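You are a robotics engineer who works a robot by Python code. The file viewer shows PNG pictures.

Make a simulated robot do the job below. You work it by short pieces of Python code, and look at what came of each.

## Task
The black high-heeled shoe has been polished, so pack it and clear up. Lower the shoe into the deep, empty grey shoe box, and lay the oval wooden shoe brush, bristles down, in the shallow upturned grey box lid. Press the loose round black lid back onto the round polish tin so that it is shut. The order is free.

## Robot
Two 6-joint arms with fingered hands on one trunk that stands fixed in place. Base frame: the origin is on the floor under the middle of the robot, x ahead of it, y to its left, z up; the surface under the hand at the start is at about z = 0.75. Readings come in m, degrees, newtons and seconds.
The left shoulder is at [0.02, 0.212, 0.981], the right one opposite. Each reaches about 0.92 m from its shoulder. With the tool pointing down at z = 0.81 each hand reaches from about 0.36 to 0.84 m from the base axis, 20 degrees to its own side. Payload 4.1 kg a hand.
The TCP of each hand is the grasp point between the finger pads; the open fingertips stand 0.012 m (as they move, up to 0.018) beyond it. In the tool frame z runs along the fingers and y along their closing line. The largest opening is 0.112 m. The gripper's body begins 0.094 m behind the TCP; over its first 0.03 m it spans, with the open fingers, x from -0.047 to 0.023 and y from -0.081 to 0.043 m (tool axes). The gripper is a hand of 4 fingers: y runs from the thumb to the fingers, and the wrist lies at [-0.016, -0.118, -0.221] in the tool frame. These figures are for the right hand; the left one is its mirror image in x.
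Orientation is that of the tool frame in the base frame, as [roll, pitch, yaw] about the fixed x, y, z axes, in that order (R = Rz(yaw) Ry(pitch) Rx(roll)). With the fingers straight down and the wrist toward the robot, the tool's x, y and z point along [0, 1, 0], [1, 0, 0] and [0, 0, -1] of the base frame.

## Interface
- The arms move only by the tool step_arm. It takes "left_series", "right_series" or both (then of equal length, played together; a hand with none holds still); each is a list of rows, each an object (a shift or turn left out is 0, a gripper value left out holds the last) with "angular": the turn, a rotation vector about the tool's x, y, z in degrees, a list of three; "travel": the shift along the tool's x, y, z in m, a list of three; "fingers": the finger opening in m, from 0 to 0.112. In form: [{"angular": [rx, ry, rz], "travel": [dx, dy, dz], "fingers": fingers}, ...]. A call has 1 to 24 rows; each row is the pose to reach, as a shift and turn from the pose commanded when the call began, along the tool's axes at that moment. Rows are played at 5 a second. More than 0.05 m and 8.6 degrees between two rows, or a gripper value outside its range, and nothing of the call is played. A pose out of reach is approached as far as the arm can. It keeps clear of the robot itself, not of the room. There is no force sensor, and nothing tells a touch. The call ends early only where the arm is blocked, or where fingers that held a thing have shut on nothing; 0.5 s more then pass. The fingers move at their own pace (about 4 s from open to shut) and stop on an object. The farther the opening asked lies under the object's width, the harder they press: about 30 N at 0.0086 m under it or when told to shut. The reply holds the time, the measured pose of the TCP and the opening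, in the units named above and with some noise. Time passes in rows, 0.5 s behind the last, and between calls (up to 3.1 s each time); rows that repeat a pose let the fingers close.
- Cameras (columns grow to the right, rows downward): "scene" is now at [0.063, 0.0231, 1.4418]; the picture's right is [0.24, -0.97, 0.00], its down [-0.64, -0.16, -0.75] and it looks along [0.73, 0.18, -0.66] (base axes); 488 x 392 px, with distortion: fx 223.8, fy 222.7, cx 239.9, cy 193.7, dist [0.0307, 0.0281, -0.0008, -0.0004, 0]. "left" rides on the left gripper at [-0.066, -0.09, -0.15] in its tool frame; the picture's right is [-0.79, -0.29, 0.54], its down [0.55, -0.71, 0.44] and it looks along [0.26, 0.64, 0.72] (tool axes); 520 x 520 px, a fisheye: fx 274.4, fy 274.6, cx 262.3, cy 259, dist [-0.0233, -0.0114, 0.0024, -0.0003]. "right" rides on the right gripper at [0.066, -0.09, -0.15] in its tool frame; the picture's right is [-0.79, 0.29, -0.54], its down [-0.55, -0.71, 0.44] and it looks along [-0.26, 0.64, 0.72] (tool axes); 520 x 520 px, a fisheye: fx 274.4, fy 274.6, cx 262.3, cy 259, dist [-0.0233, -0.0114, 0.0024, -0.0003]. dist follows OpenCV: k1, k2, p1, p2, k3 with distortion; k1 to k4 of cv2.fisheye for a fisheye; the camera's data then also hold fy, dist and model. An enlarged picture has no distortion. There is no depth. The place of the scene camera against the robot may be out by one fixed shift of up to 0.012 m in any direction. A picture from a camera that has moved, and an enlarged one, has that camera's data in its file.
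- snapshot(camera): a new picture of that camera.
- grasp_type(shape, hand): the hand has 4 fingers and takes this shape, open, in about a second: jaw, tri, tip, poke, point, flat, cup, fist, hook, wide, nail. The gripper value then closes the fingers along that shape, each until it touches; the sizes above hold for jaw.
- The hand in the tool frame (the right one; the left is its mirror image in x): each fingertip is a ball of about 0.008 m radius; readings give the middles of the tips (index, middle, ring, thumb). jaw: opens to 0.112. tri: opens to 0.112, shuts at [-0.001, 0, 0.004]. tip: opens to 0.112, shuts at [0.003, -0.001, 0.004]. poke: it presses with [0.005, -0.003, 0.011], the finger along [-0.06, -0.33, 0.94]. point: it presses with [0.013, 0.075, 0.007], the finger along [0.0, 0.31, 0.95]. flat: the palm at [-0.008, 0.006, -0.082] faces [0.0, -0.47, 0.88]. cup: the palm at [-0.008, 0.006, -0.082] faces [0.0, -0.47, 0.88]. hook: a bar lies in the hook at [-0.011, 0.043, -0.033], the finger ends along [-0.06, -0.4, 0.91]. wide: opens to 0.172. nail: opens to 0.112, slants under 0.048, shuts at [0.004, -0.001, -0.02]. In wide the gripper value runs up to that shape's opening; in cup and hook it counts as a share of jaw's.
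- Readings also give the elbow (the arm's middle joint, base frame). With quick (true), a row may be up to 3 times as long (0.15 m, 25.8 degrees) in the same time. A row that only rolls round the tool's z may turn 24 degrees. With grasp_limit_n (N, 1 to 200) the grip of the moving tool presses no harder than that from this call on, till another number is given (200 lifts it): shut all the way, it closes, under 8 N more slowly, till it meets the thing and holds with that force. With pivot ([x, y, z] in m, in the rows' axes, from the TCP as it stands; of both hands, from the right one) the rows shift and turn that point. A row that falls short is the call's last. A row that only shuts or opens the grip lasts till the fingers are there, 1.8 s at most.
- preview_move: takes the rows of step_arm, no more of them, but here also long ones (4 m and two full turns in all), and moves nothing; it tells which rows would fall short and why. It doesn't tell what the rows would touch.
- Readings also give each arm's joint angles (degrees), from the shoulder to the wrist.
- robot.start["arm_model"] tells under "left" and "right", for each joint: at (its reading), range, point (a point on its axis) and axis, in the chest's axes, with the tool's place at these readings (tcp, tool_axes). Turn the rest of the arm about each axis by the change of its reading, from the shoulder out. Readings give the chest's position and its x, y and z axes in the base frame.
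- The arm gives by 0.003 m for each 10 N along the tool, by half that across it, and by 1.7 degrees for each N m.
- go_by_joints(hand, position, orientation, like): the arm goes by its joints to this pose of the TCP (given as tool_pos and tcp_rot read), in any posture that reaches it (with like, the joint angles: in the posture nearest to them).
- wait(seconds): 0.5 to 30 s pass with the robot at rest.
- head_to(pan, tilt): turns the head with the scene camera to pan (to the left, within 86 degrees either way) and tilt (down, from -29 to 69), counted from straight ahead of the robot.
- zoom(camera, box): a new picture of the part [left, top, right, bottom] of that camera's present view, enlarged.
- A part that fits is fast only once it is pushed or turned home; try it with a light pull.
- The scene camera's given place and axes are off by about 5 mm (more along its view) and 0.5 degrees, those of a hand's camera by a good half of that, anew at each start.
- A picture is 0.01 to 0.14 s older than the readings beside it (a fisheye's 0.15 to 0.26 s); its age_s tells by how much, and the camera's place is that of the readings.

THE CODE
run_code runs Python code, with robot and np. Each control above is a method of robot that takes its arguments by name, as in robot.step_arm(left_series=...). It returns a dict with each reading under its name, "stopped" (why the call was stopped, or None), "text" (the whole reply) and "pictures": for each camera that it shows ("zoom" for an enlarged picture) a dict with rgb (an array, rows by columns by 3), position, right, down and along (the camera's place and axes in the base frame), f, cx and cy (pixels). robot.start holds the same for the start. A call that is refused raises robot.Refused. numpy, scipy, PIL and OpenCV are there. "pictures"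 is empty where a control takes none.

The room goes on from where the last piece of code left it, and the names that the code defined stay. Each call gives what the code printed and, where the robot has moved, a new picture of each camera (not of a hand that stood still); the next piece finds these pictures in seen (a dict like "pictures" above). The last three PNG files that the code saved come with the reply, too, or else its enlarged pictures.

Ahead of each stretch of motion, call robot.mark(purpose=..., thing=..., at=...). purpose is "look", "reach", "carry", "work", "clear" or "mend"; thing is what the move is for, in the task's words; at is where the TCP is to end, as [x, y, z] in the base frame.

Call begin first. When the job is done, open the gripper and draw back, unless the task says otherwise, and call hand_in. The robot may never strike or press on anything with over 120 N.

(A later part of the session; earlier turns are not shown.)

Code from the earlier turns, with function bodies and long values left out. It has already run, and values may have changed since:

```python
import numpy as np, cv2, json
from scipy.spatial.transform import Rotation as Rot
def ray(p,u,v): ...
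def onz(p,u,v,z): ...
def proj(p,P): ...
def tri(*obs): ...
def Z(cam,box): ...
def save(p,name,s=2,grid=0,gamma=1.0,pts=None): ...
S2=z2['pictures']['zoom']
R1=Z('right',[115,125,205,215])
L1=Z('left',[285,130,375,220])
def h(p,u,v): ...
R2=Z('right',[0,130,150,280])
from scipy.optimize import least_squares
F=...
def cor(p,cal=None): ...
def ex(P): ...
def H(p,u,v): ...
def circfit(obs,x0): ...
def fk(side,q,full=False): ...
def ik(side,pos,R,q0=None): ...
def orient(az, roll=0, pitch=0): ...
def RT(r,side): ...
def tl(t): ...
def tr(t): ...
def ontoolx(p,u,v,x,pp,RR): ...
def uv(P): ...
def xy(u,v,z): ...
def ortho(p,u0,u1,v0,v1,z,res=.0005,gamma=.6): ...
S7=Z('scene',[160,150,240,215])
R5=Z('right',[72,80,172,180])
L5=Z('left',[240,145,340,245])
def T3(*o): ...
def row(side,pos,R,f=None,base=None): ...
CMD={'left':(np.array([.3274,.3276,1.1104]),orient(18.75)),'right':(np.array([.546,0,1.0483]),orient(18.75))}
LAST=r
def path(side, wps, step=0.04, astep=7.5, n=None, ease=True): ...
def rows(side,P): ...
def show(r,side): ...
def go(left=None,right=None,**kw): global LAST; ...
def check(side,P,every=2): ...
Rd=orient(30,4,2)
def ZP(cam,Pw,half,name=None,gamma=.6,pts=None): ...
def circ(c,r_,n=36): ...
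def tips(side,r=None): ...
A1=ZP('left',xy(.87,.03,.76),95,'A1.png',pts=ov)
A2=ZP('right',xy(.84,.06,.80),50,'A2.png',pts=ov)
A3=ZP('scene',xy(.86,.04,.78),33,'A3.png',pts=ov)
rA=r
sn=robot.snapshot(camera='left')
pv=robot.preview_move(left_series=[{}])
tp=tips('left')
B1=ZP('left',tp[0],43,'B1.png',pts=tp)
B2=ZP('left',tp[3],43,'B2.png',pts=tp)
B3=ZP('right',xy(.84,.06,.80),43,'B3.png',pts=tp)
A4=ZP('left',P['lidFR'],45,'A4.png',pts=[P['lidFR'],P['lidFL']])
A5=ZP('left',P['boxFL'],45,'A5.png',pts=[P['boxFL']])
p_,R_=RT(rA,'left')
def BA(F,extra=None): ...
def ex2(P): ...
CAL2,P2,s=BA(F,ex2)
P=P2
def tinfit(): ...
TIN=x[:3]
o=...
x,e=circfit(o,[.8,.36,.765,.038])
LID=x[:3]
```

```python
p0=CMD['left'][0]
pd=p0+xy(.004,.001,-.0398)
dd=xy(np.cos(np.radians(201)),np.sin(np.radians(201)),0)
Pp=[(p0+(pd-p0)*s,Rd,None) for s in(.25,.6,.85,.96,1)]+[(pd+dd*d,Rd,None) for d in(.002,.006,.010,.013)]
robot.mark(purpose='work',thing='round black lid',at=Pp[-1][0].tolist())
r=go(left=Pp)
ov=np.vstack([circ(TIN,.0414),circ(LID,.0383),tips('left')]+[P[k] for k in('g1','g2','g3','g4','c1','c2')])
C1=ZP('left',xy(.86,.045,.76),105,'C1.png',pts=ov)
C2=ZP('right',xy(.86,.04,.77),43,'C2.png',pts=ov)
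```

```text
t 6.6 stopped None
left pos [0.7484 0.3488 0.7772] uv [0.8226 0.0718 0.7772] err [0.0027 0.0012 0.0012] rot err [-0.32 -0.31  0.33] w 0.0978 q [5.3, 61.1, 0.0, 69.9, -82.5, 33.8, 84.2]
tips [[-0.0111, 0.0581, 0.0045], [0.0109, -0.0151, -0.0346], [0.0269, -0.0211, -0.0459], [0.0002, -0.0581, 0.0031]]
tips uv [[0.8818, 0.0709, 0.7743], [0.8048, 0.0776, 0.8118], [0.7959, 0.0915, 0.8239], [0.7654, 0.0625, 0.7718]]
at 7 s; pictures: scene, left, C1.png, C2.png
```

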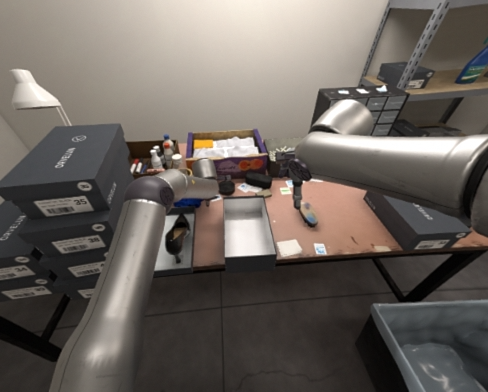

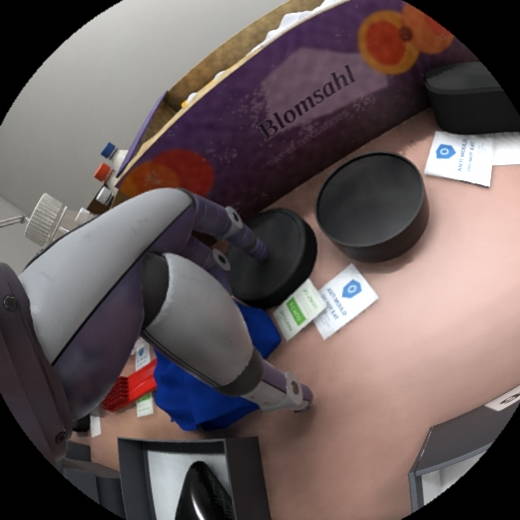

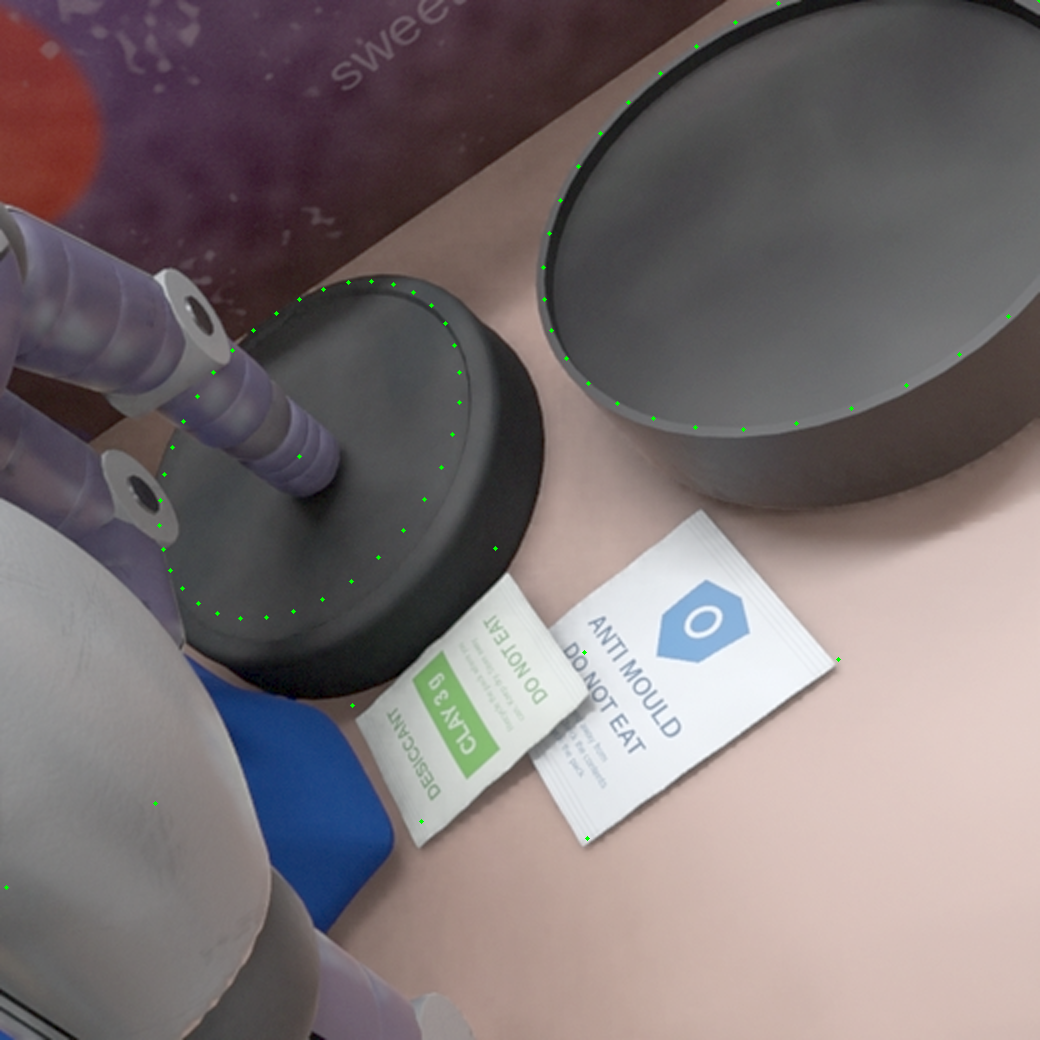

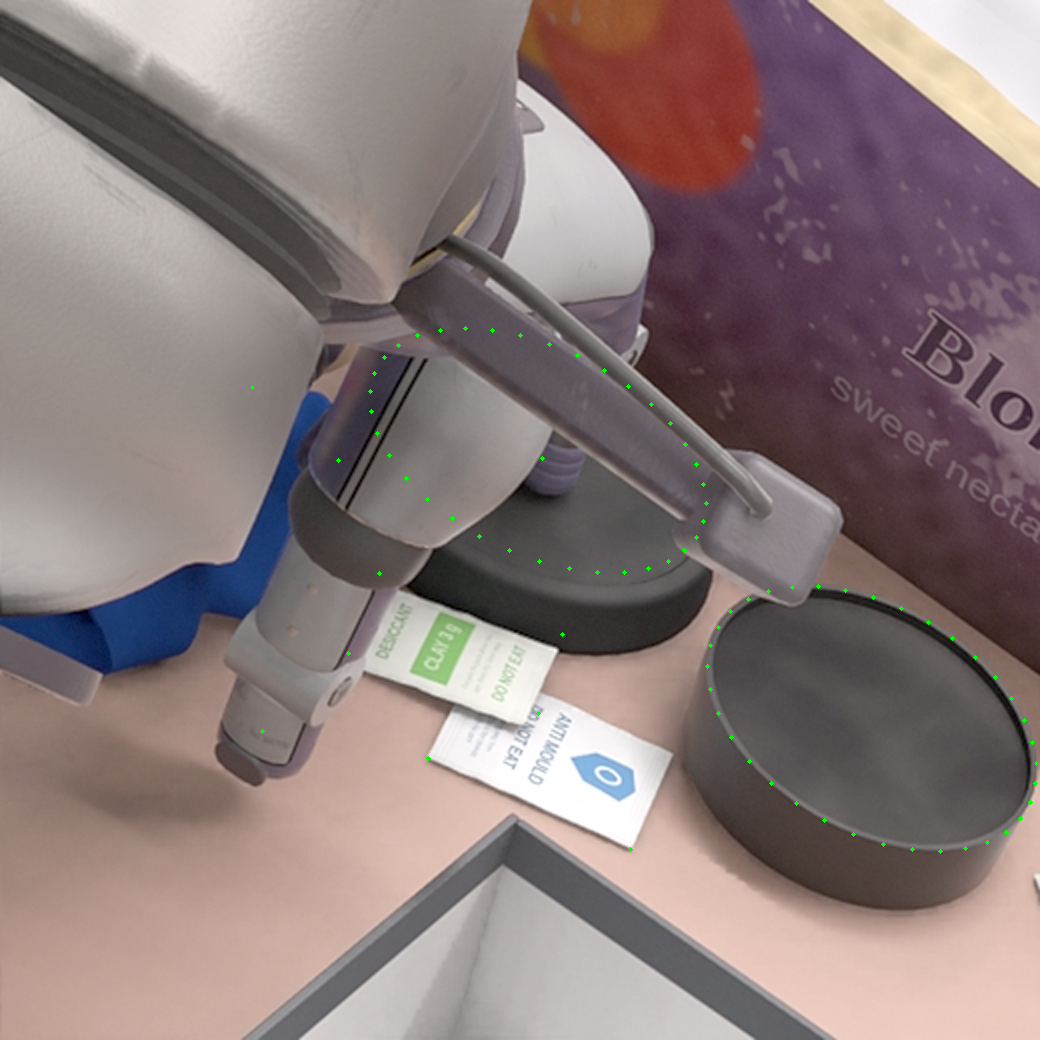

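```python
def circ_at(obs,z,r_=None):
    pts=np.array([onz(*o,z) for o in obs])
    if r_ is None:
        s=least_squares(lambda x:np.linalg.norm(pts[:,:2]-x[:2],axis=1)-x[2],np.r_[pts[:,:2].mean(0),.04]);return np.r_[s.x[:2],z],s.x[2],np.abs(s.fun).max()
    s=least_squares(lambda x:np.linalg.norm(pts[:,:2]-x[:2],axis=1)-r_,pts[:,:2].mean(0));return np.r_[s.x[:2],z],r_,np.abs(s.fun).max()
c,rr,e=circ_at([H(C1,*a) for a in[(471,400),(440,310),(385,293),(455,490),(400,575),(260,644),(200,628)]],LID[2],.0383);print(uv(c),e,uv(LID))
g1=uv(onz(*H(C1,508,572),.7545));g3=uv(onz(*H(C1,420,848),.750));print(g1,g3)
def ang(a,b):return np.degrees(np.arctan2(*(a-b)[1::-1]))
print(ang(g1,g3),ang(uv(P['g1']),uv(P['g3'])))
print('blue',[uv(onz(*H(C1,*a),.7495)) for a in[(702,510),(839,665),(584,846)]])
print('cloth corner',T3((C1,392,845),(R5,748,932),(L5,877,588),(A1,305,885)))
print('cloth shoulder',T3((C1,325,712),(L5,840,555),(A1,228,758),(S7,528,548)))
print('cloth peak',T3((L5,735,515),(A1,55,691),(S7,460,483),(R5,735,782)))
```

```text
[0.888  0.0745 0.7657] 0.001193082125576124 [0.8941 0.0762 0.7657]
[0.8504 0.0444 0.7545] [0.8118 0.0748 0.75  ]
-38.240766353825485 -35.00809500208897
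blue [array([0.8476, 0.0108, 0.7495]), array([0.8143, 0.0018, 0.7495]), array([0.8027, 0.0467, 0.7495])]
cloth corner (array([0.8141, 0.0757, 0.7572]), [0.0029, 0.0017, 0.001, 0.0016])
cloth shoulder (array([0.8377, 0.0818, 0.7584]), [0.0019, 0.0061, 0.0047, 0.0009])
cloth peak (array([0.8481, 0.1014, 0.7845]), [0.0094, 0.0073, 0.004, 0.0036])
at 7 s; pictures: none, as the robot has not moved
```

```python
p0=CMD['left'][0]
dv=xy(.014,-.0135,0)
Pp=[(p0+dv*s,Rd,None) for s in(.15,.4,.65,.87,1)]
robot.mark(purpose='work',thing='round black lid',at=Pp[-1][0].tolist())
r=go(left=Pp)
ov=np.vstack([circ(TIN,.0414),circ(xy(.900,.0615,LID[2]),.0383),tips('left')]+[P[k] for k in('g1','g2','g3','g4','c1','c2')])
C1=ZP('left',xy(.875,.04,.76),115,'C1.png',pts=ov)
C2=ZP('right',xy(.86,.04,.77),43,'C2.png',pts=ov)
```

```text
t 8.3 stopped None
left pos [0.7662 0.3396 0.7772] uv [0.8361 0.0571 0.7772] err [ 0.0027 -0.0001  0.0012] rot err [-0.6  -0.3   0.03] w 0.0987 q [3.8, 64.9, 0.0, 61.6, -75.8, 35.8, 77.2]
tips [[-0.0108, 0.0552, 0.0044], [0.0109, -0.0151, -0.0346], [0.0269, -0.0211, -0.0459], [0.0002, -0.0581, 0.0031]]
tips uv [[0.8925, 0.0563, 0.7746], [0.8182, 0.0627, 0.8117], [0.8091, 0.0766, 0.8237], [0.779, 0.0475, 0.7715]]
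at 8 s; pictures: scene, left, C1.png, C2.png
```

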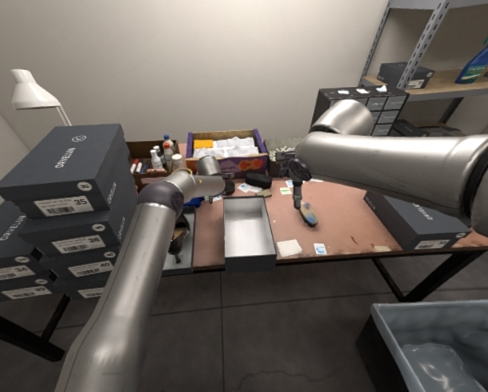

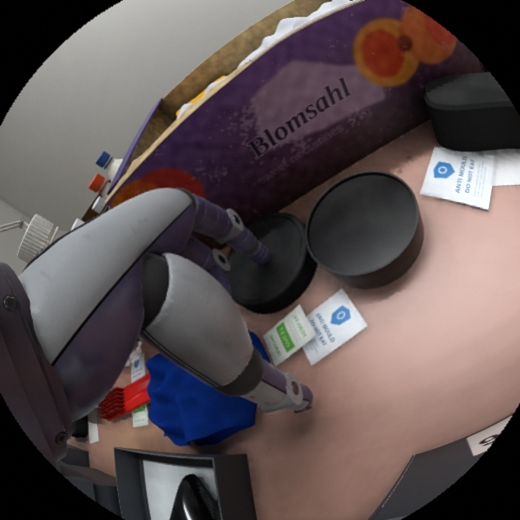

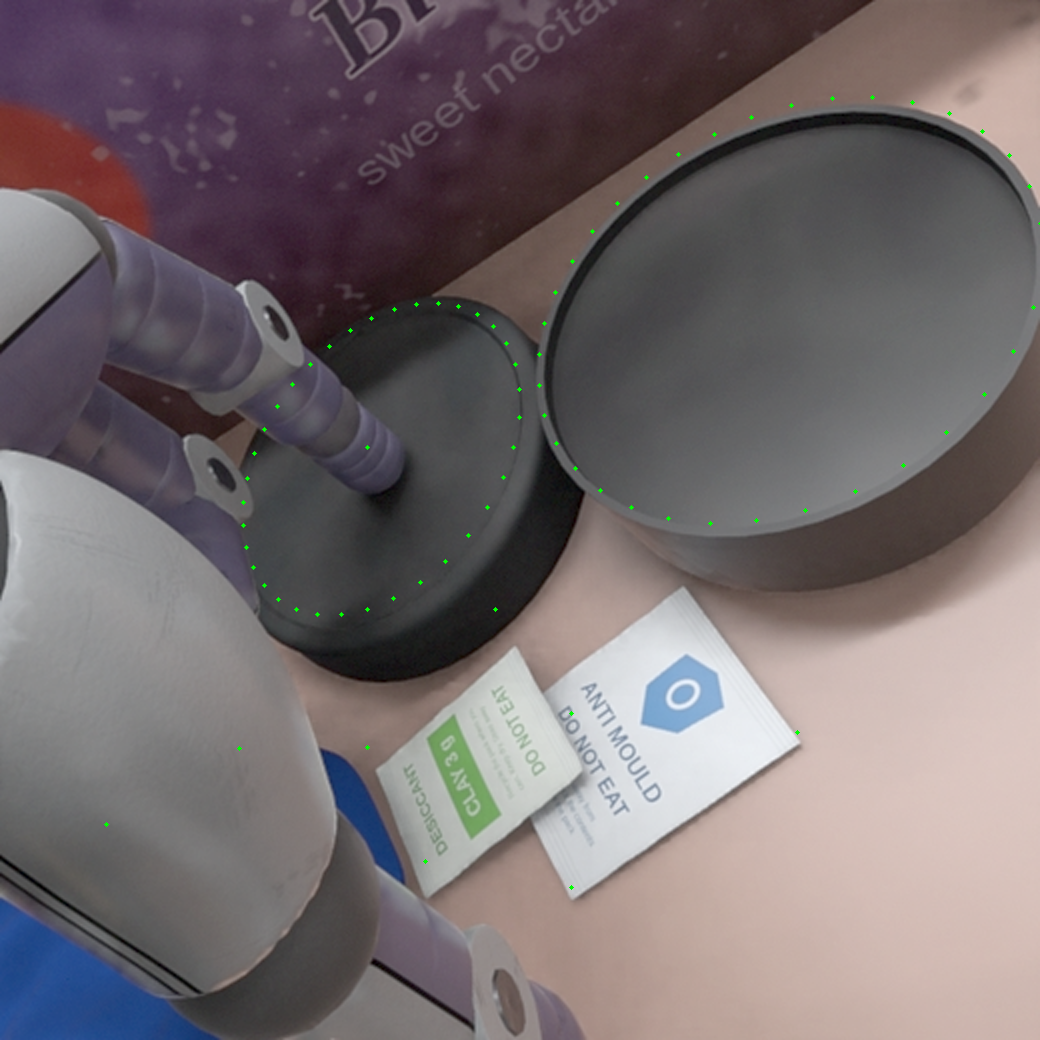

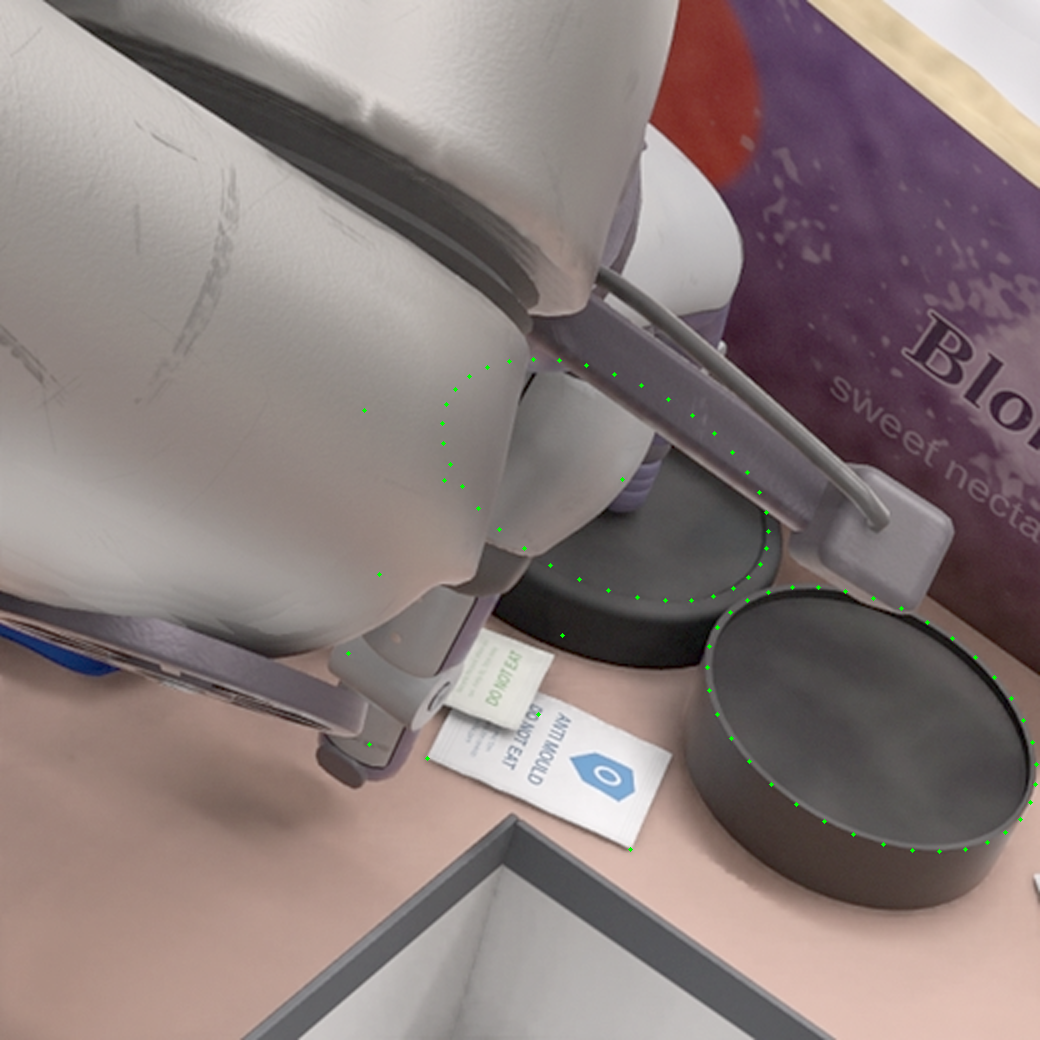

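```python
c,rr,e=circ_at([H(C2,*a) for a in[(665,606),(770,540),(600,592),(550,569),(730,591)]],LID[2],.0383);print(uv(c),e)
c,rr,e=circ_at([H(C2,*a) for a in[(650,668),(600,663),(520,634),(700,663)]],.7485,.0444);print(uv(c),e)
c,rr,e=circ_at([H(C1,*a) for a in[(524,410),(490,330),(505,485),(430,587),(335,625),(275,606)]],LID[2],.0383);print(uv(c),e)
c,rr,e=circ_at([H(C1,*a) for a in[(538,390),(720,535),(860,104),(900,480),(620,208),(1010,165),(590,492)]],TIN[2],.0414);print('tin in C1',uv(c),e,uv(TIN))
tI=np.array([-.0105,.052,.0056]);tT=np.array([.0004,-.0535,.0042]);mid=(tI+tT)/2
cy_=(tI-tT)/np.linalg.norm(tI-tT);cx_=np.cross(cy_,[0,0,1]);cx_/=np.linalg.norm(cx_);Rc=np.stack([cx_,cy_,np.cross(cx_,cy_)],1)
def pinch(center,azt,th,e):
    R=orient(azt+20,th,e)@Rc.T;return np.array(center)-R@mid,R
SPH={'it':([-.011,.058,.0045],.008),'idip':([-.011,.058,-.012],.009),'ipip':([-.011,.054,-.035],.0115),'imcp':([-.012,.031,-.082],.014),
'tt':([0,-.058,.0031],.009),'tip':([0,-.054,-.018],.012),'tmcp':([0,-.046,-.055],.014),'then':([-.003,-.035,-.085],.02),
'rpip':([.033,.02,-.045],.012),'mpip':([.011,.027,-.035],.012),'mt':([.011,-.015,-.034],.009),'palmc':([.037,.025,-.085],.015),'palm':([.03,-.02,-.11],.018),'wr':([.016,-.07,-.166],.045),'cam':([-.069,-.098,-.159],.02),'w2':([.016,-.118,-.221],.06)}
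def dbox(p,lo,hi):
    d=np.maximum(np.array(lo)-p,p-np.array(hi));return np.linalg.norm(np.maximum(d,0))+min(d.max(),0)
def dcyl(p,c,r_,zt):
    d=np.array([np.hypot(p[0]-c[0],p[1]-c[1])-r_,p[2]-zt]);return np.linalg.norm(np.maximum(d,0))+min(d.max(),0)
OBS={'crate':lambda p:dbox(p,[.953,-.22,.7],[1.2,.155,.88]),'tape':lambda p:dcyl(p,[.898,.171],.046,.843),'bottle':lambda p:dcyl(p,[.891,.174],.03,.937),
'cloth':lambda p:min(dbox(p,[.755,.097,.7],[.849,.21,.79]),dbox(p,[.8,.078,.7],[.84,.1,.765])),'tin':lambda p:dcyl(p,uv(TIN),.0414,.7735),'box':lambda p:dbox(p,[.448,-.165,.7],[.725,0,.843]),'blk':lambda p:dbox(p,[.85,-.22,.7],[.95,-.115,.8])}
def clear(pos,R,n=3):
    o=[]
    for k,(c,r_) in SPH.items():
        p=uv(pos+R@np.array(c))
        for nme,f in OBS.items():o.append((round(float(f(p)-r_),4),k,nme))
    return sorted(o)[:n]
LC=xy(.8995,.0605,.760)
for az,th,e in[(-50,28,1),(-50,30,1),(-55,30,1),(-55,31,0),(-55,32,1),(-60,32,1)]:
    p,R=pinch(LC,az,th,e);q,er=ik('left',p,R,LAST['left_joint angles']);print(az,th,e,q.round(0),round(er,4),clear(p,R))
    p,R=pinch([*TIN[:2],.770],az,th,e);q,er=ik('left',p,R,LAST['left_joint angles']);print('    tin',q.round(0),round(er,4),clear(p,R,5))
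```

```text
[0.8987 0.0607 0.7657] 0.0007237602629481324
[0.8974 0.0633 0.7485] 0.0002204738867108494
[0.8974 0.0615 0.7657] 0.000343709561657142
tin in C1 [ 0.8759 -0.0231  0.7732] 0.0001605185606688292 [ 0.8777 -0.0237  0.7732]
-50 28 1 [  7.  76.   0.  33. -32.  21. -25.] 0.0 [(-0.0043, 'tip', 'cloth'), (0.0036, 'tt', 'cloth'), (0.0079, 'it', 'crate')]
    tin [  2.  74.   0.  47. -63.  17.  11.] 0.0 [(0.0071, 'tt', 'tin'), (0.0083, 'tip', 'tin'), (0.0096, 'it', 'tin'), (0.0131, 'idip', 'tin'), (0.0145, 'cam', 'box')]
-50 30 1 [  8.  73.   0.  46. -55.  13.  -3.] 0.0 [(-0.0047, 'tip', 'cloth'), (0.0036, 'tt', 'cloth'), (0.0079, 'it', 'crate')]
    tin [  3.  73.   0.  52. -81.  15.  27.] 0.0 [(0.0071, 'tt', 'tin'), (0.0081, 'tip', 'tin'), (0.0095, 'cam', 'box'), (0.0096, 'it', 'tin'), (0.013, 'idip', 'tin')]
-55 30 1 [  7.  75.   0.  35. -24.  19. -37.] 0.0 [(-0.0019, 'tip', 'cloth'), (0.0073, 'idip', 'tin'), (0.0075, 'tt', 'cloth')]
    tin [  3.  72.   0.  51. -69.  12.  11.] 0.0 [(0.0071, 'tt', 'tin'), (0.0081, 'tip', 'tin'), (0.0095, 'cam', 'box'), (0.0096, 'it', 'tin'), (0.013, 'idip', 'tin')]
-55 31 0 [  7.  75.   0.  37. -30.  18. -32.] 0.0 [(-0.002, 'tip', 'cloth'), (0.0068, 'idip', 'tin'), (0.0075, 'tt', 'cloth')]
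    tin [  3.  72.   0.  51. -71.  13.  13.] 0.0 [(0.0071, 'tt', 'tin'), (0.0085, 'cam', 'box'), (0.0085, 'tip', 'tin'), (0.0096, 'it', 'tin'), (0.0126, 'idip', 'tin')]
-55 32 1 [  8.  72.   0.  47. -47.  10. -15.] 0.0 [(-0.0025, 'tip', 'cloth'), (0.0067, 'idip', 'tin'), (0.0075, 'tt', 'cloth')]
    tin [  5.  71.   0.  55. -93.  10.  33.] 0.0 [(0.0043, 'cam', 'box'), (0.0071, 'tt', 'tin'), (0.0079, 'tip', 'tin'), (0.0096, 'it', 'tin'), (0.0129, 'idip', 'tin')]
-60 32 1 [ 13.  69.   0.  57. -92.  -0.  24.] 0.0063 [(0.0009, 'tip', 'cloth'), (0.0017, 'idip', 'tin'), (0.0086, 'tmcp', 'cloth')]
    tin [  4.  71.   0.  55. -76.   7.  13.] 0.0 [(0.0043, 'cam', 'box'), (0.0071, 'tt', 'tin'), (0.0079, 'tip', 'tin'), (0.0096, 'it', 'tin'), (0.0129, 'idip', 'tin')]
at 8 s; pictures: none, as the robot has not moved
```

```python
LC=xy(.8982,.0612,.760)
pg,Rg=pinch(LC,-54,29,1)
p0=CMD['left'][0]
ph=pg+[0,0,.045]
Pp=path('left',[(p0+[0,0,.03],Rd,None),((p0+ph)/2+[0,0,.045],Rd@Rot.from_rotvec(Rot.from_matrix(Rd.T@Rg).as_rotvec()*.6).as_matrix(),None),(ph,Rg,None)],astep=7.8)
check('left',Pp,1)
for p,R,f in Pp:print(clear(p,R,2))
q=ik('left',ph,Rg,[8,70,0,40,-30,20,-30])[0]
for dz in(.045,.03,.015,0):print(ik('left',pg+[0,0,dz],Rg,q))
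```

```text
0 tcp [0.834 0.058 0.788] q [  3.  64.   0.  61. -74.  37.  74.] e0.0000 elb [0.44 0.13 1.1 ] wr [0.71 0.04 1.01]
1 tcp [0.838 0.058 0.805] q [  3.  63.   0.  61. -74.  35.  69.] e0.0000 elb [0.44 0.13 1.1 ] wr [0.71 0.04 1.02]
2 tcp [0.845 0.059 0.816] q [  3.  62.   0.  62. -75.  32.  64.] e0.0000 elb [0.44 0.14 1.11] wr [0.71 0.05 1.03]
3 tcp [0.851 0.059 0.823] q [  4.  61.   0.  62. -76.  29.  58.] e0.0000 elb [0.44 0.14 1.11] wr [0.71 0.05 1.03]
4 tcp [0.858 0.06  0.827] q [  5.  61.   0.  62. -77.  26.  52.] e0.0000 elb [0.44 0.15 1.11] wr [0.71 0.06 1.03]
5 tcp [0.865 0.06  0.829] q [  5.  61.   0.  61. -76.  22.  44.] e0.0000 elb [0.44 0.15 1.11] wr [0.71 0.07 1.03]
6 tcp [0.873 0.061 0.827] q [  6.  62.   0.  59. -72.  19.  33.] e0.0000 elb [0.44 0.15 1.1 ] wr [0.72 0.08 1.03]
7 tcp [0.882 0.061 0.824] q [  6.  64.   0.  56. -62.  17.  16.] e0.0000 elb [0.45 0.15 1.09] wr [0.73 0.08 1.02]
8 tcp [0.891 0.062 0.819] q [  6.  67.   0.  47. -43.  18. -10.] e0.0000 elb [0.45 0.14 1.08] wr [0.73 0.09 1.01]
9 tcp [0.897 0.062 0.814] q [  6.  70.   0.  38. -29.  22. -29.] e0.0000 elb [0.45 0.13 1.06] wr [0.74 0.1  1.01]
10 tcp [0.9   0.062 0.812] q [  6.  72.   0.  33. -22.  25. -37.] e0.0000 elb [0.45 0.13 1.05] wr [0.74 0.1  1.  ]
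every row is in reach
left fingertips at the last pose, as now bent (base frame): [[0.87, 0.333, 0.805], [0.806, 0.369, 0.845], [0.803, 0.38, 0.862], [0.775, 0.396, 0.803]]
[(0.0319, 'tt', 'cloth'), (0.0328, 'mpip', 'cloth')]
[(0.035, 'tt', 'cloth'), (0.0375, 'rpip', 'tape')]
[(0.0315, 'tt', 'cloth'), (0.0418, 'rpip', 'tape')]
[(0.0289, 'tt', 'cloth'), (0.0376, 'it', 'crate')]
[(0.0264, 'tt', 'cloth'), (0.0333, 'it', 'crate')]
[(0.0235, 'tt', 'cloth'), (0.029, 'it', 'crate')]
[(0.0199, 'tt', 'cloth'), (0.0247, 'it', 'crate')]
[(0.0159, 'tt', 'cloth'), (0.0206, 'it', 'crate')]
[(0.0113, 'tt', 'cloth'), (0.0165, 'it', 'crate')]
[(0.0101, 'tt', 'cloth'), (0.0138, 'it', 'crate')]
[(0.0114, 'tt', 'cloth'), (0.0125, 'it', 'crate')]
(array([  5.7852,  71.7538,   0.    ,  32.9942, -22.4421,  24.802 ,
       -37.0083]), np.float64(3.714666755398766e-16))
(array([  6.259 ,  72.7312,   0.    ,  33.7133, -23.1009,  23.0611,
       -36.4268]), np.float64(2.9976618086882785e-14))
(array([  6.7252,  73.9215,   0.    ,  33.9076, -23.5777,  21.6132,
       -36.0598]), np.float64(2.2035742992228407e-15))
(array([  7.1804,  75.3277,   0.    ,  33.5529, -23.7903,  20.4768,
       -35.9854]), np.float64(8.314982492605134e-16))
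at 8 s; pictures: scene
```

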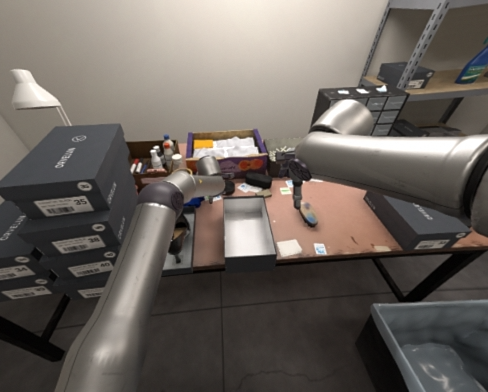

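```python
Pp=path('left',[(p0+[0,0,.03],Rd,None),((p0+ph)/2+[0,0,.045],Rd@Rot.from_rotvec(Rot.from_matrix(Rd.T@Rg).as_rotvec()*.55).as_matrix(),None),(ph,Rg,None)],astep=6.5)
robot.mark(purpose='reach',thing='round black lid',at=pg.tolist())
r=go(left=Pp)
ov=np.vstack([circ(TIN,.0414),circ([*LC[:2],LID[2]],.0383),tips('left')]+[P[k] for k in('shield','c1','c2')])
D1=ZP('left',xy(.885,.06,.775),125,'D1.png',pts=ov)
D2=ZP('right',xy(.88,.06,.78),43,'D2.png',pts=ov)
```

```text
t 11.2 stopped None
left pos [0.8269 0.3668 0.8104] uv [0.9025 0.0619 0.8104] err [ 0.0026  0.0004 -0.0014] rot err [-0.35 -0.01 -0.2 ] w 0.0979 q [5.8, 72.5, 0.0, 31.2, -21.4, 25.5, -38.0]
tips [[-0.0109, 0.0561, 0.0036], [0.0109, -0.0151, -0.0346], [0.0269, -0.0211, -0.0459], [0.0002, -0.0581, 0.0031]]
tips uv [[0.9336, 0.0139, 0.8068], [0.8853, 0.0709, 0.8446], [0.8869, 0.0822, 0.8616], [0.8661, 0.1066, 0.8028]]
at 11 s; pictures: scene, left, D1.png, D2.png
```

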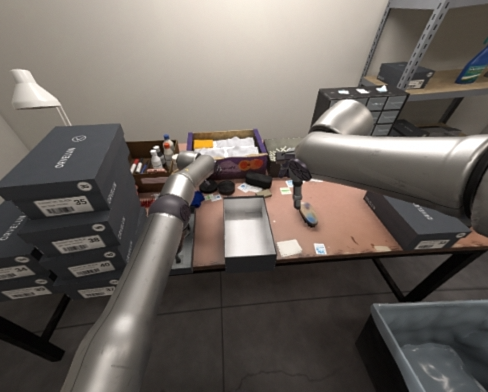

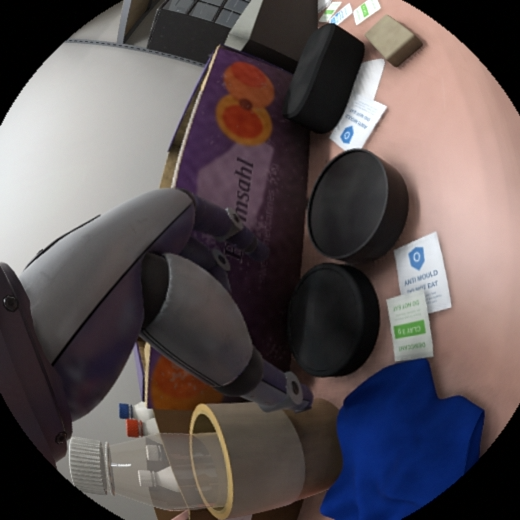

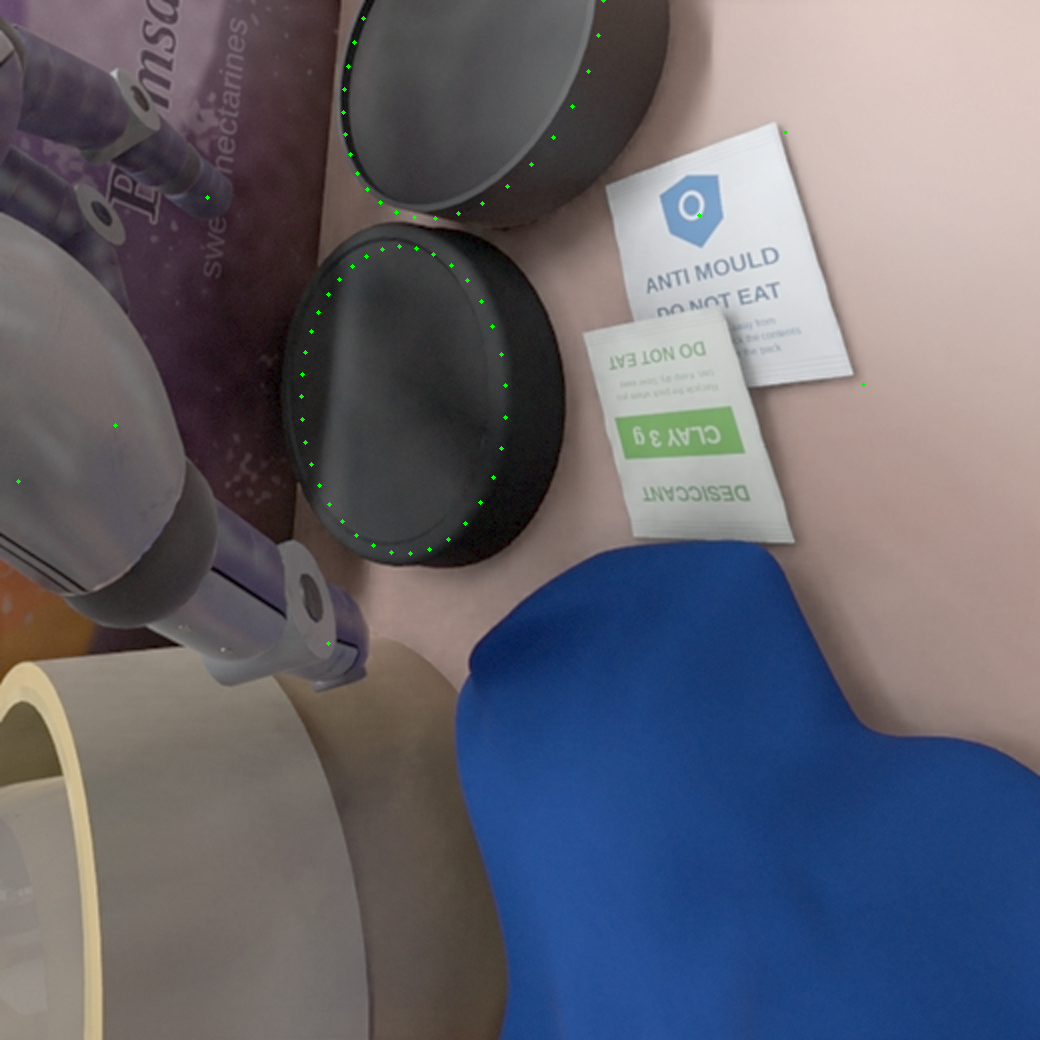

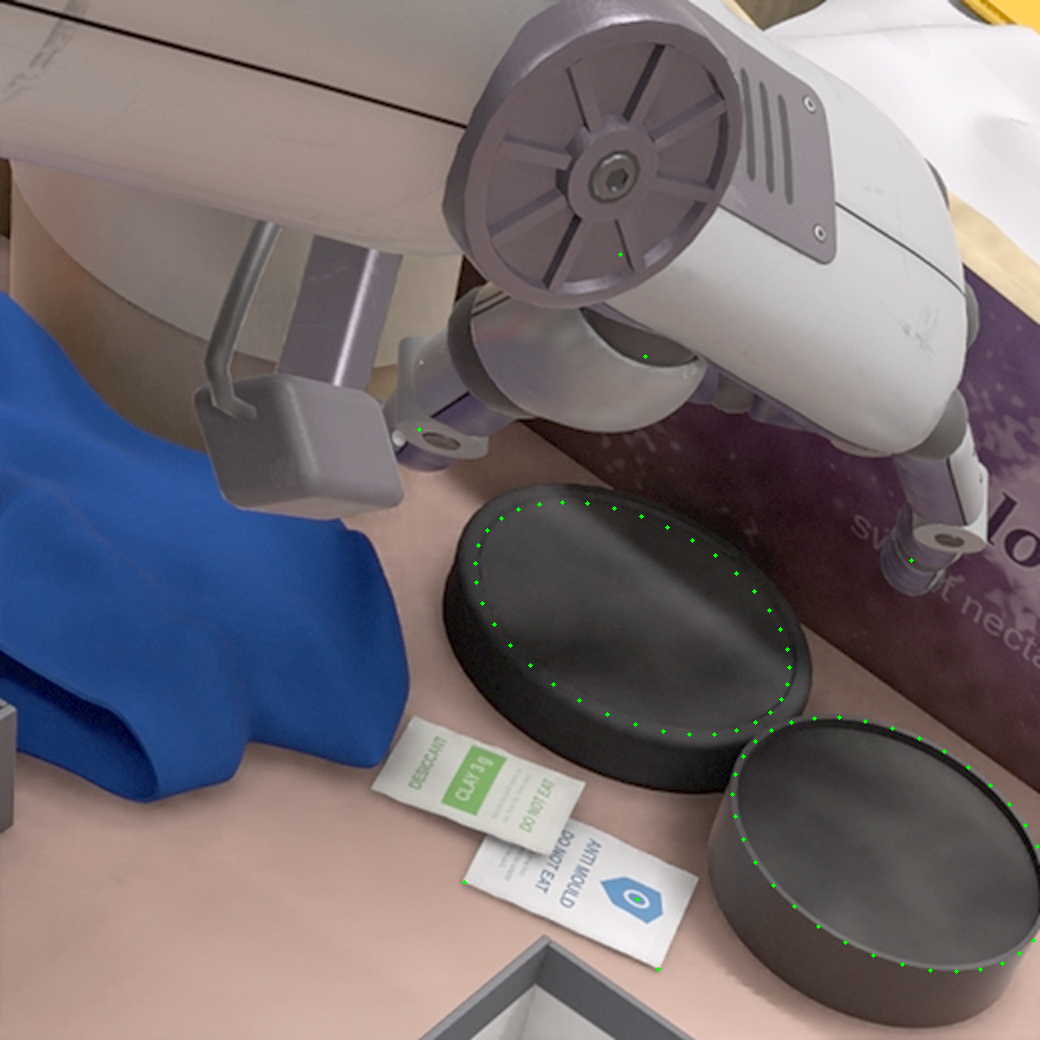

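```python
P['c3']=tri(H(A1,603,589),H(R1,579,675),H(L1,608,611),H(S2,483,444))[0]
def pnp(p,pts,circs=(),sig=(.003,.4)):
    b=cor(p);A=np.stack([b['right'],b['down'],b['along']],1)
    def mk(x):
        q=dict(b);q['position']=b['position']+x[:3];q['right'],q['down'],q['along']=(Rot.from_rotvec(x[3:]).as_matrix()@A).T;return q
    def res(x):
        q=mk(x);r=[x[:3]/sig[0],x[3:]/np.radians(sig[1])]
        for X,u,v in pts:
            o,d=ray(q,u/2-.25,v/2-.25);w=X-o;r.append((w-d*(w@d))/.0004)
        for c,rr,L in circs:
            r.append([(np.linalg.norm(onz(q,u/2-.25,v/2-.25,c[2])[:2]-c[:2])-rr)/.0007 for u,v in L])
        return np.concatenate(r)
    s=least_squares(res,np.zeros(6),x_scale=.01);print('pnp shift',uv(s.x[:3]),'rot',np.degrees(s.x[3:]),'maxres',np.abs(s.fun).max().round(2))
    q=mk(s.x);q['dT']=(b['position'],s.x);return q
def fix(q,X):
    o,x=q['dT'];return (np.array(X)-o)@Rot.from_rotvec(x[3:]).as_matrix().T+o+x[:3]
D1c=pnp(D1,[(P['shield'],691,205),(P['c1'],776,123),(P['c2'],853,375),(P['c3'],606,187),(P['B'],157,222)],[(TIN,.0414,[(340,100),(425,211),(520,165),(580,65),(365,185)])])
print('tips fixed',uv(fix(D1c,tips('left'))))
for a,b in[((204,190),(911,565)),((325,627),(422,440))]:
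    X,e=tri(h(D1c,*a),H(D2,*b));print(uv(X),e)
c,rr,e=circ_at([h(D1c,*a) for a in[(566,400),(540,295),(480,238),(545,495),(490,556),(440,567)]],.7485,.0444);print(uv(c),rr,e)
c,rr,e=circ_at([H(D2,*a) for a in[(443,605),(480,680),(560,750),(680,793)]],.7485,.0444);print(uv(c),rr,e)
print(circfit([h(D1c,*a) for a in[(566,400),(540,295),(480,238),(545,495),(490,556),(440,567)]]+[H(D2,*a) for a in[(443,605),(480,680),(560,750),(680,793)]],[.82,.36,.748,.044]))
X,e=tri(h(D1c,470,660),H(D2,350,528));print('cloth',uv(X),e)
X,e=tri(h(D1c,590,560),H(D2,405,640));print('cloth',uv(X),e)
D3=ZP('left',xy(.895,.06,.76),60,'D3.png',gamma=.45)
```

```text
pnp shift [-0.0009  0.0014 -0.0008] rot [-0.0593  0.0588  0.1649] maxres 1.0
tips fixed [[0.9326 0.0158 0.8058]
 [0.8843 0.0727 0.8436]
 [0.8859 0.084  0.8606]
 [0.8648 0.1083 0.8018]]
[0.9333 0.0136 0.8061] [0.0005, 0.0005]
[0.8564 0.1011 0.8095] [0.0004, 0.0004]
[0.9008 0.0615 0.7485] 0.0444 0.0002673860075047829
[0.9027 0.0611 0.7485] 0.0444 0.001038369698497063
(array([0.8248, 0.3649, 0.751 , 0.0446]), np.float64(0.0016503916665560822))
cloth [0.8471 0.1066 0.7828] [0.0012, 0.0012]
cloth [0.8222 0.0793 0.787 ] [0.0004, 0.0004]
at 11 s; pictures: D3.png
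```

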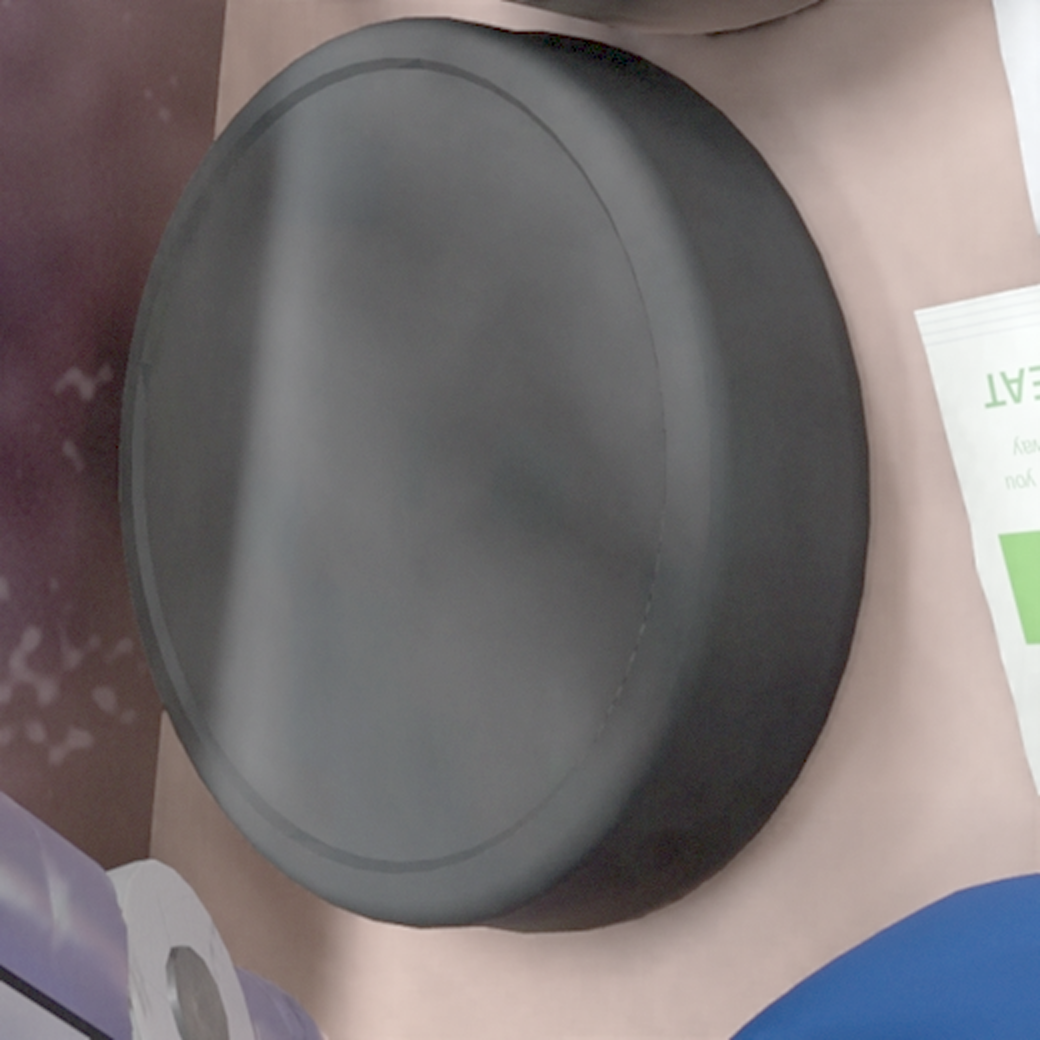

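```python
def same(q,z):
    o=dict(z)
    for k in('position','right','down','along','dT'):o[k]=q[k]
    return o
D3c=same(D1c,D3)
ring=[h(D3c,*a) for a in[(666,440),(410,58),(410,873),(134,470),(560,143),(590,760),(220,790),(230,150),(640,290),(647,610)]]
ringR=[H(D2,*a) for a in[(476,565),(560,501),(792,660),(700,736),(580,698),(510,642),(740,572)]]
x,e=circfit(ring+ringR,[.82,.36,.766,.038]);print(uv(x[:3]),x[3],e)
bot=[h(D3c,*a) for a in[(870,500),(830,300),(740,140),(620,46),(835,700),(740,850),(600,928)]]
for z in(.7485,.750,.751):
    c,rr,e=circ_at(bot,z);print(uv(c),rr,e)
for z in(.766,.7675,.769):
    c,rr,e=circ_at(ring,z);print(uv(c),rr,e)
X,e=tri(h(D1c,311,597),H(D2,441,441));pL,RL=RT(LAST,'left');print('hubT',uv(X),e,(X-fix(D1c,pL))@RL)
X,e=tri(h(D1c,140,99),H(D2,950,540));print('hubI',uv(X),e,(X-fix(D1c,pL))@RL)
```

```text
[0.8999 0.0615 0.7666] 0.03892121709589815 0.0026595084863854784
[0.9015 0.0618 0.7485] 0.0448469325991261 0.000399521123918542
[0.9    0.0617 0.75  ] 0.04440477003608366 0.0003955820967192353
[0.8989 0.0616 0.751 ] 0.044109994994472754 0.00039295607846859953
[0.902  0.0621 0.766 ] 0.03961723907092943 0.0011008157859610096
[0.9002 0.0619 0.7675] 0.03917586896004493 0.0010885517511437445
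[0.8985 0.0618 0.769 ] 0.03873449884916731 0.0010762877164626622
hubT [0.85   0.0935 0.8183] [0.0001, 0.0001] [-0.0104 -0.0552 -0.0213]
hubI [0.9069 0.0004 0.8395] [0.0001, 0.0001] [-0.0203  0.0539 -0.0403]
at 11 s; pictures: none, as the robot has not moved
```

```python
cg=LC+[0,0,.045-.0415]+xy(.0003,.0003,0)
pg,Rg2=pinch(cg,-56,31.5,-1)
print(ik('left',pg,Rg2,LAST['left_joint angles']),clear(pg,Rg2))
Pp=path('left',[(pg+[0,0,.02],Rg2,None),(pg,Rg2,None)],step=.011,astep=3)
pv=robot.preview_move(left_series=rows('left',Pp));print(len(Pp),pv['text'])
if 'every row' in pv['text']:
    robot.mark(purpose='reach',thing='round black lid',at=pg.tolist())
    r=go(left=Pp)
    LID2=xy(.9003,.0617,.767)
    ov=np.vstack([circ(TIN,.0414),circ(LID2,.039),tips('left')]+[P[k] for k in('shield','c1','c2')])
    E1=ZP('left',xy(.885,.06,.765),130,'E1.png',pts=ov,gamma=.5)
    E2=ZP('right',xy(.88,.06,.78),43,'E2.png',pts=ov)
    E3=ZP('scene',xy(.88,.06,.78),33,'E3.png',pts=ov)
```

```text
(array([  6.8591,  74.3346,   0.    ,  36.4285, -28.3746,  19.0919,
       -34.9273]), np.float64(1.622118731587814e-13)) [(-0.0023, 'tip', 'cloth'), (0.0059, 'idip', 'tin'), (0.0073, 'tt', 'cloth')]
6 every row is in reach
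left fingertips at the last pose, as now bent (base frame): [[0.869, 0.331, 0.762], [0.806, 0.367, 0.804], [0.804, 0.378, 0.821], [0.776, 0.398, 0.764]]
t 12.8 stopped None
left pos [0.8246 0.3662 0.7694] uv [0.9001 0.0621 0.7694] err [ 0.     -0.0002 -0.0009] rot err [ 0.09 -0.26  0.16] w 0.0979 q [6.8, 75.2, 0.0, 34.0, -26.1, 20.6, -37.2]
tips [[-0.0109, 0.0561, 0.0036], [0.0109, -0.0151, -0.0346], [0.0269, -0.0211, -0.0459], [0.0002, -0.0581, 0.0031]]
tips uv [[0.9294, 0.0133, 0.7632], [0.883, 0.0698, 0.8039], [0.8849, 0.08, 0.8216], [0.8654, 0.1085, 0.7642]]
at 13 s; pictures: scene, left, E1.png, E2.png, E3.png
```

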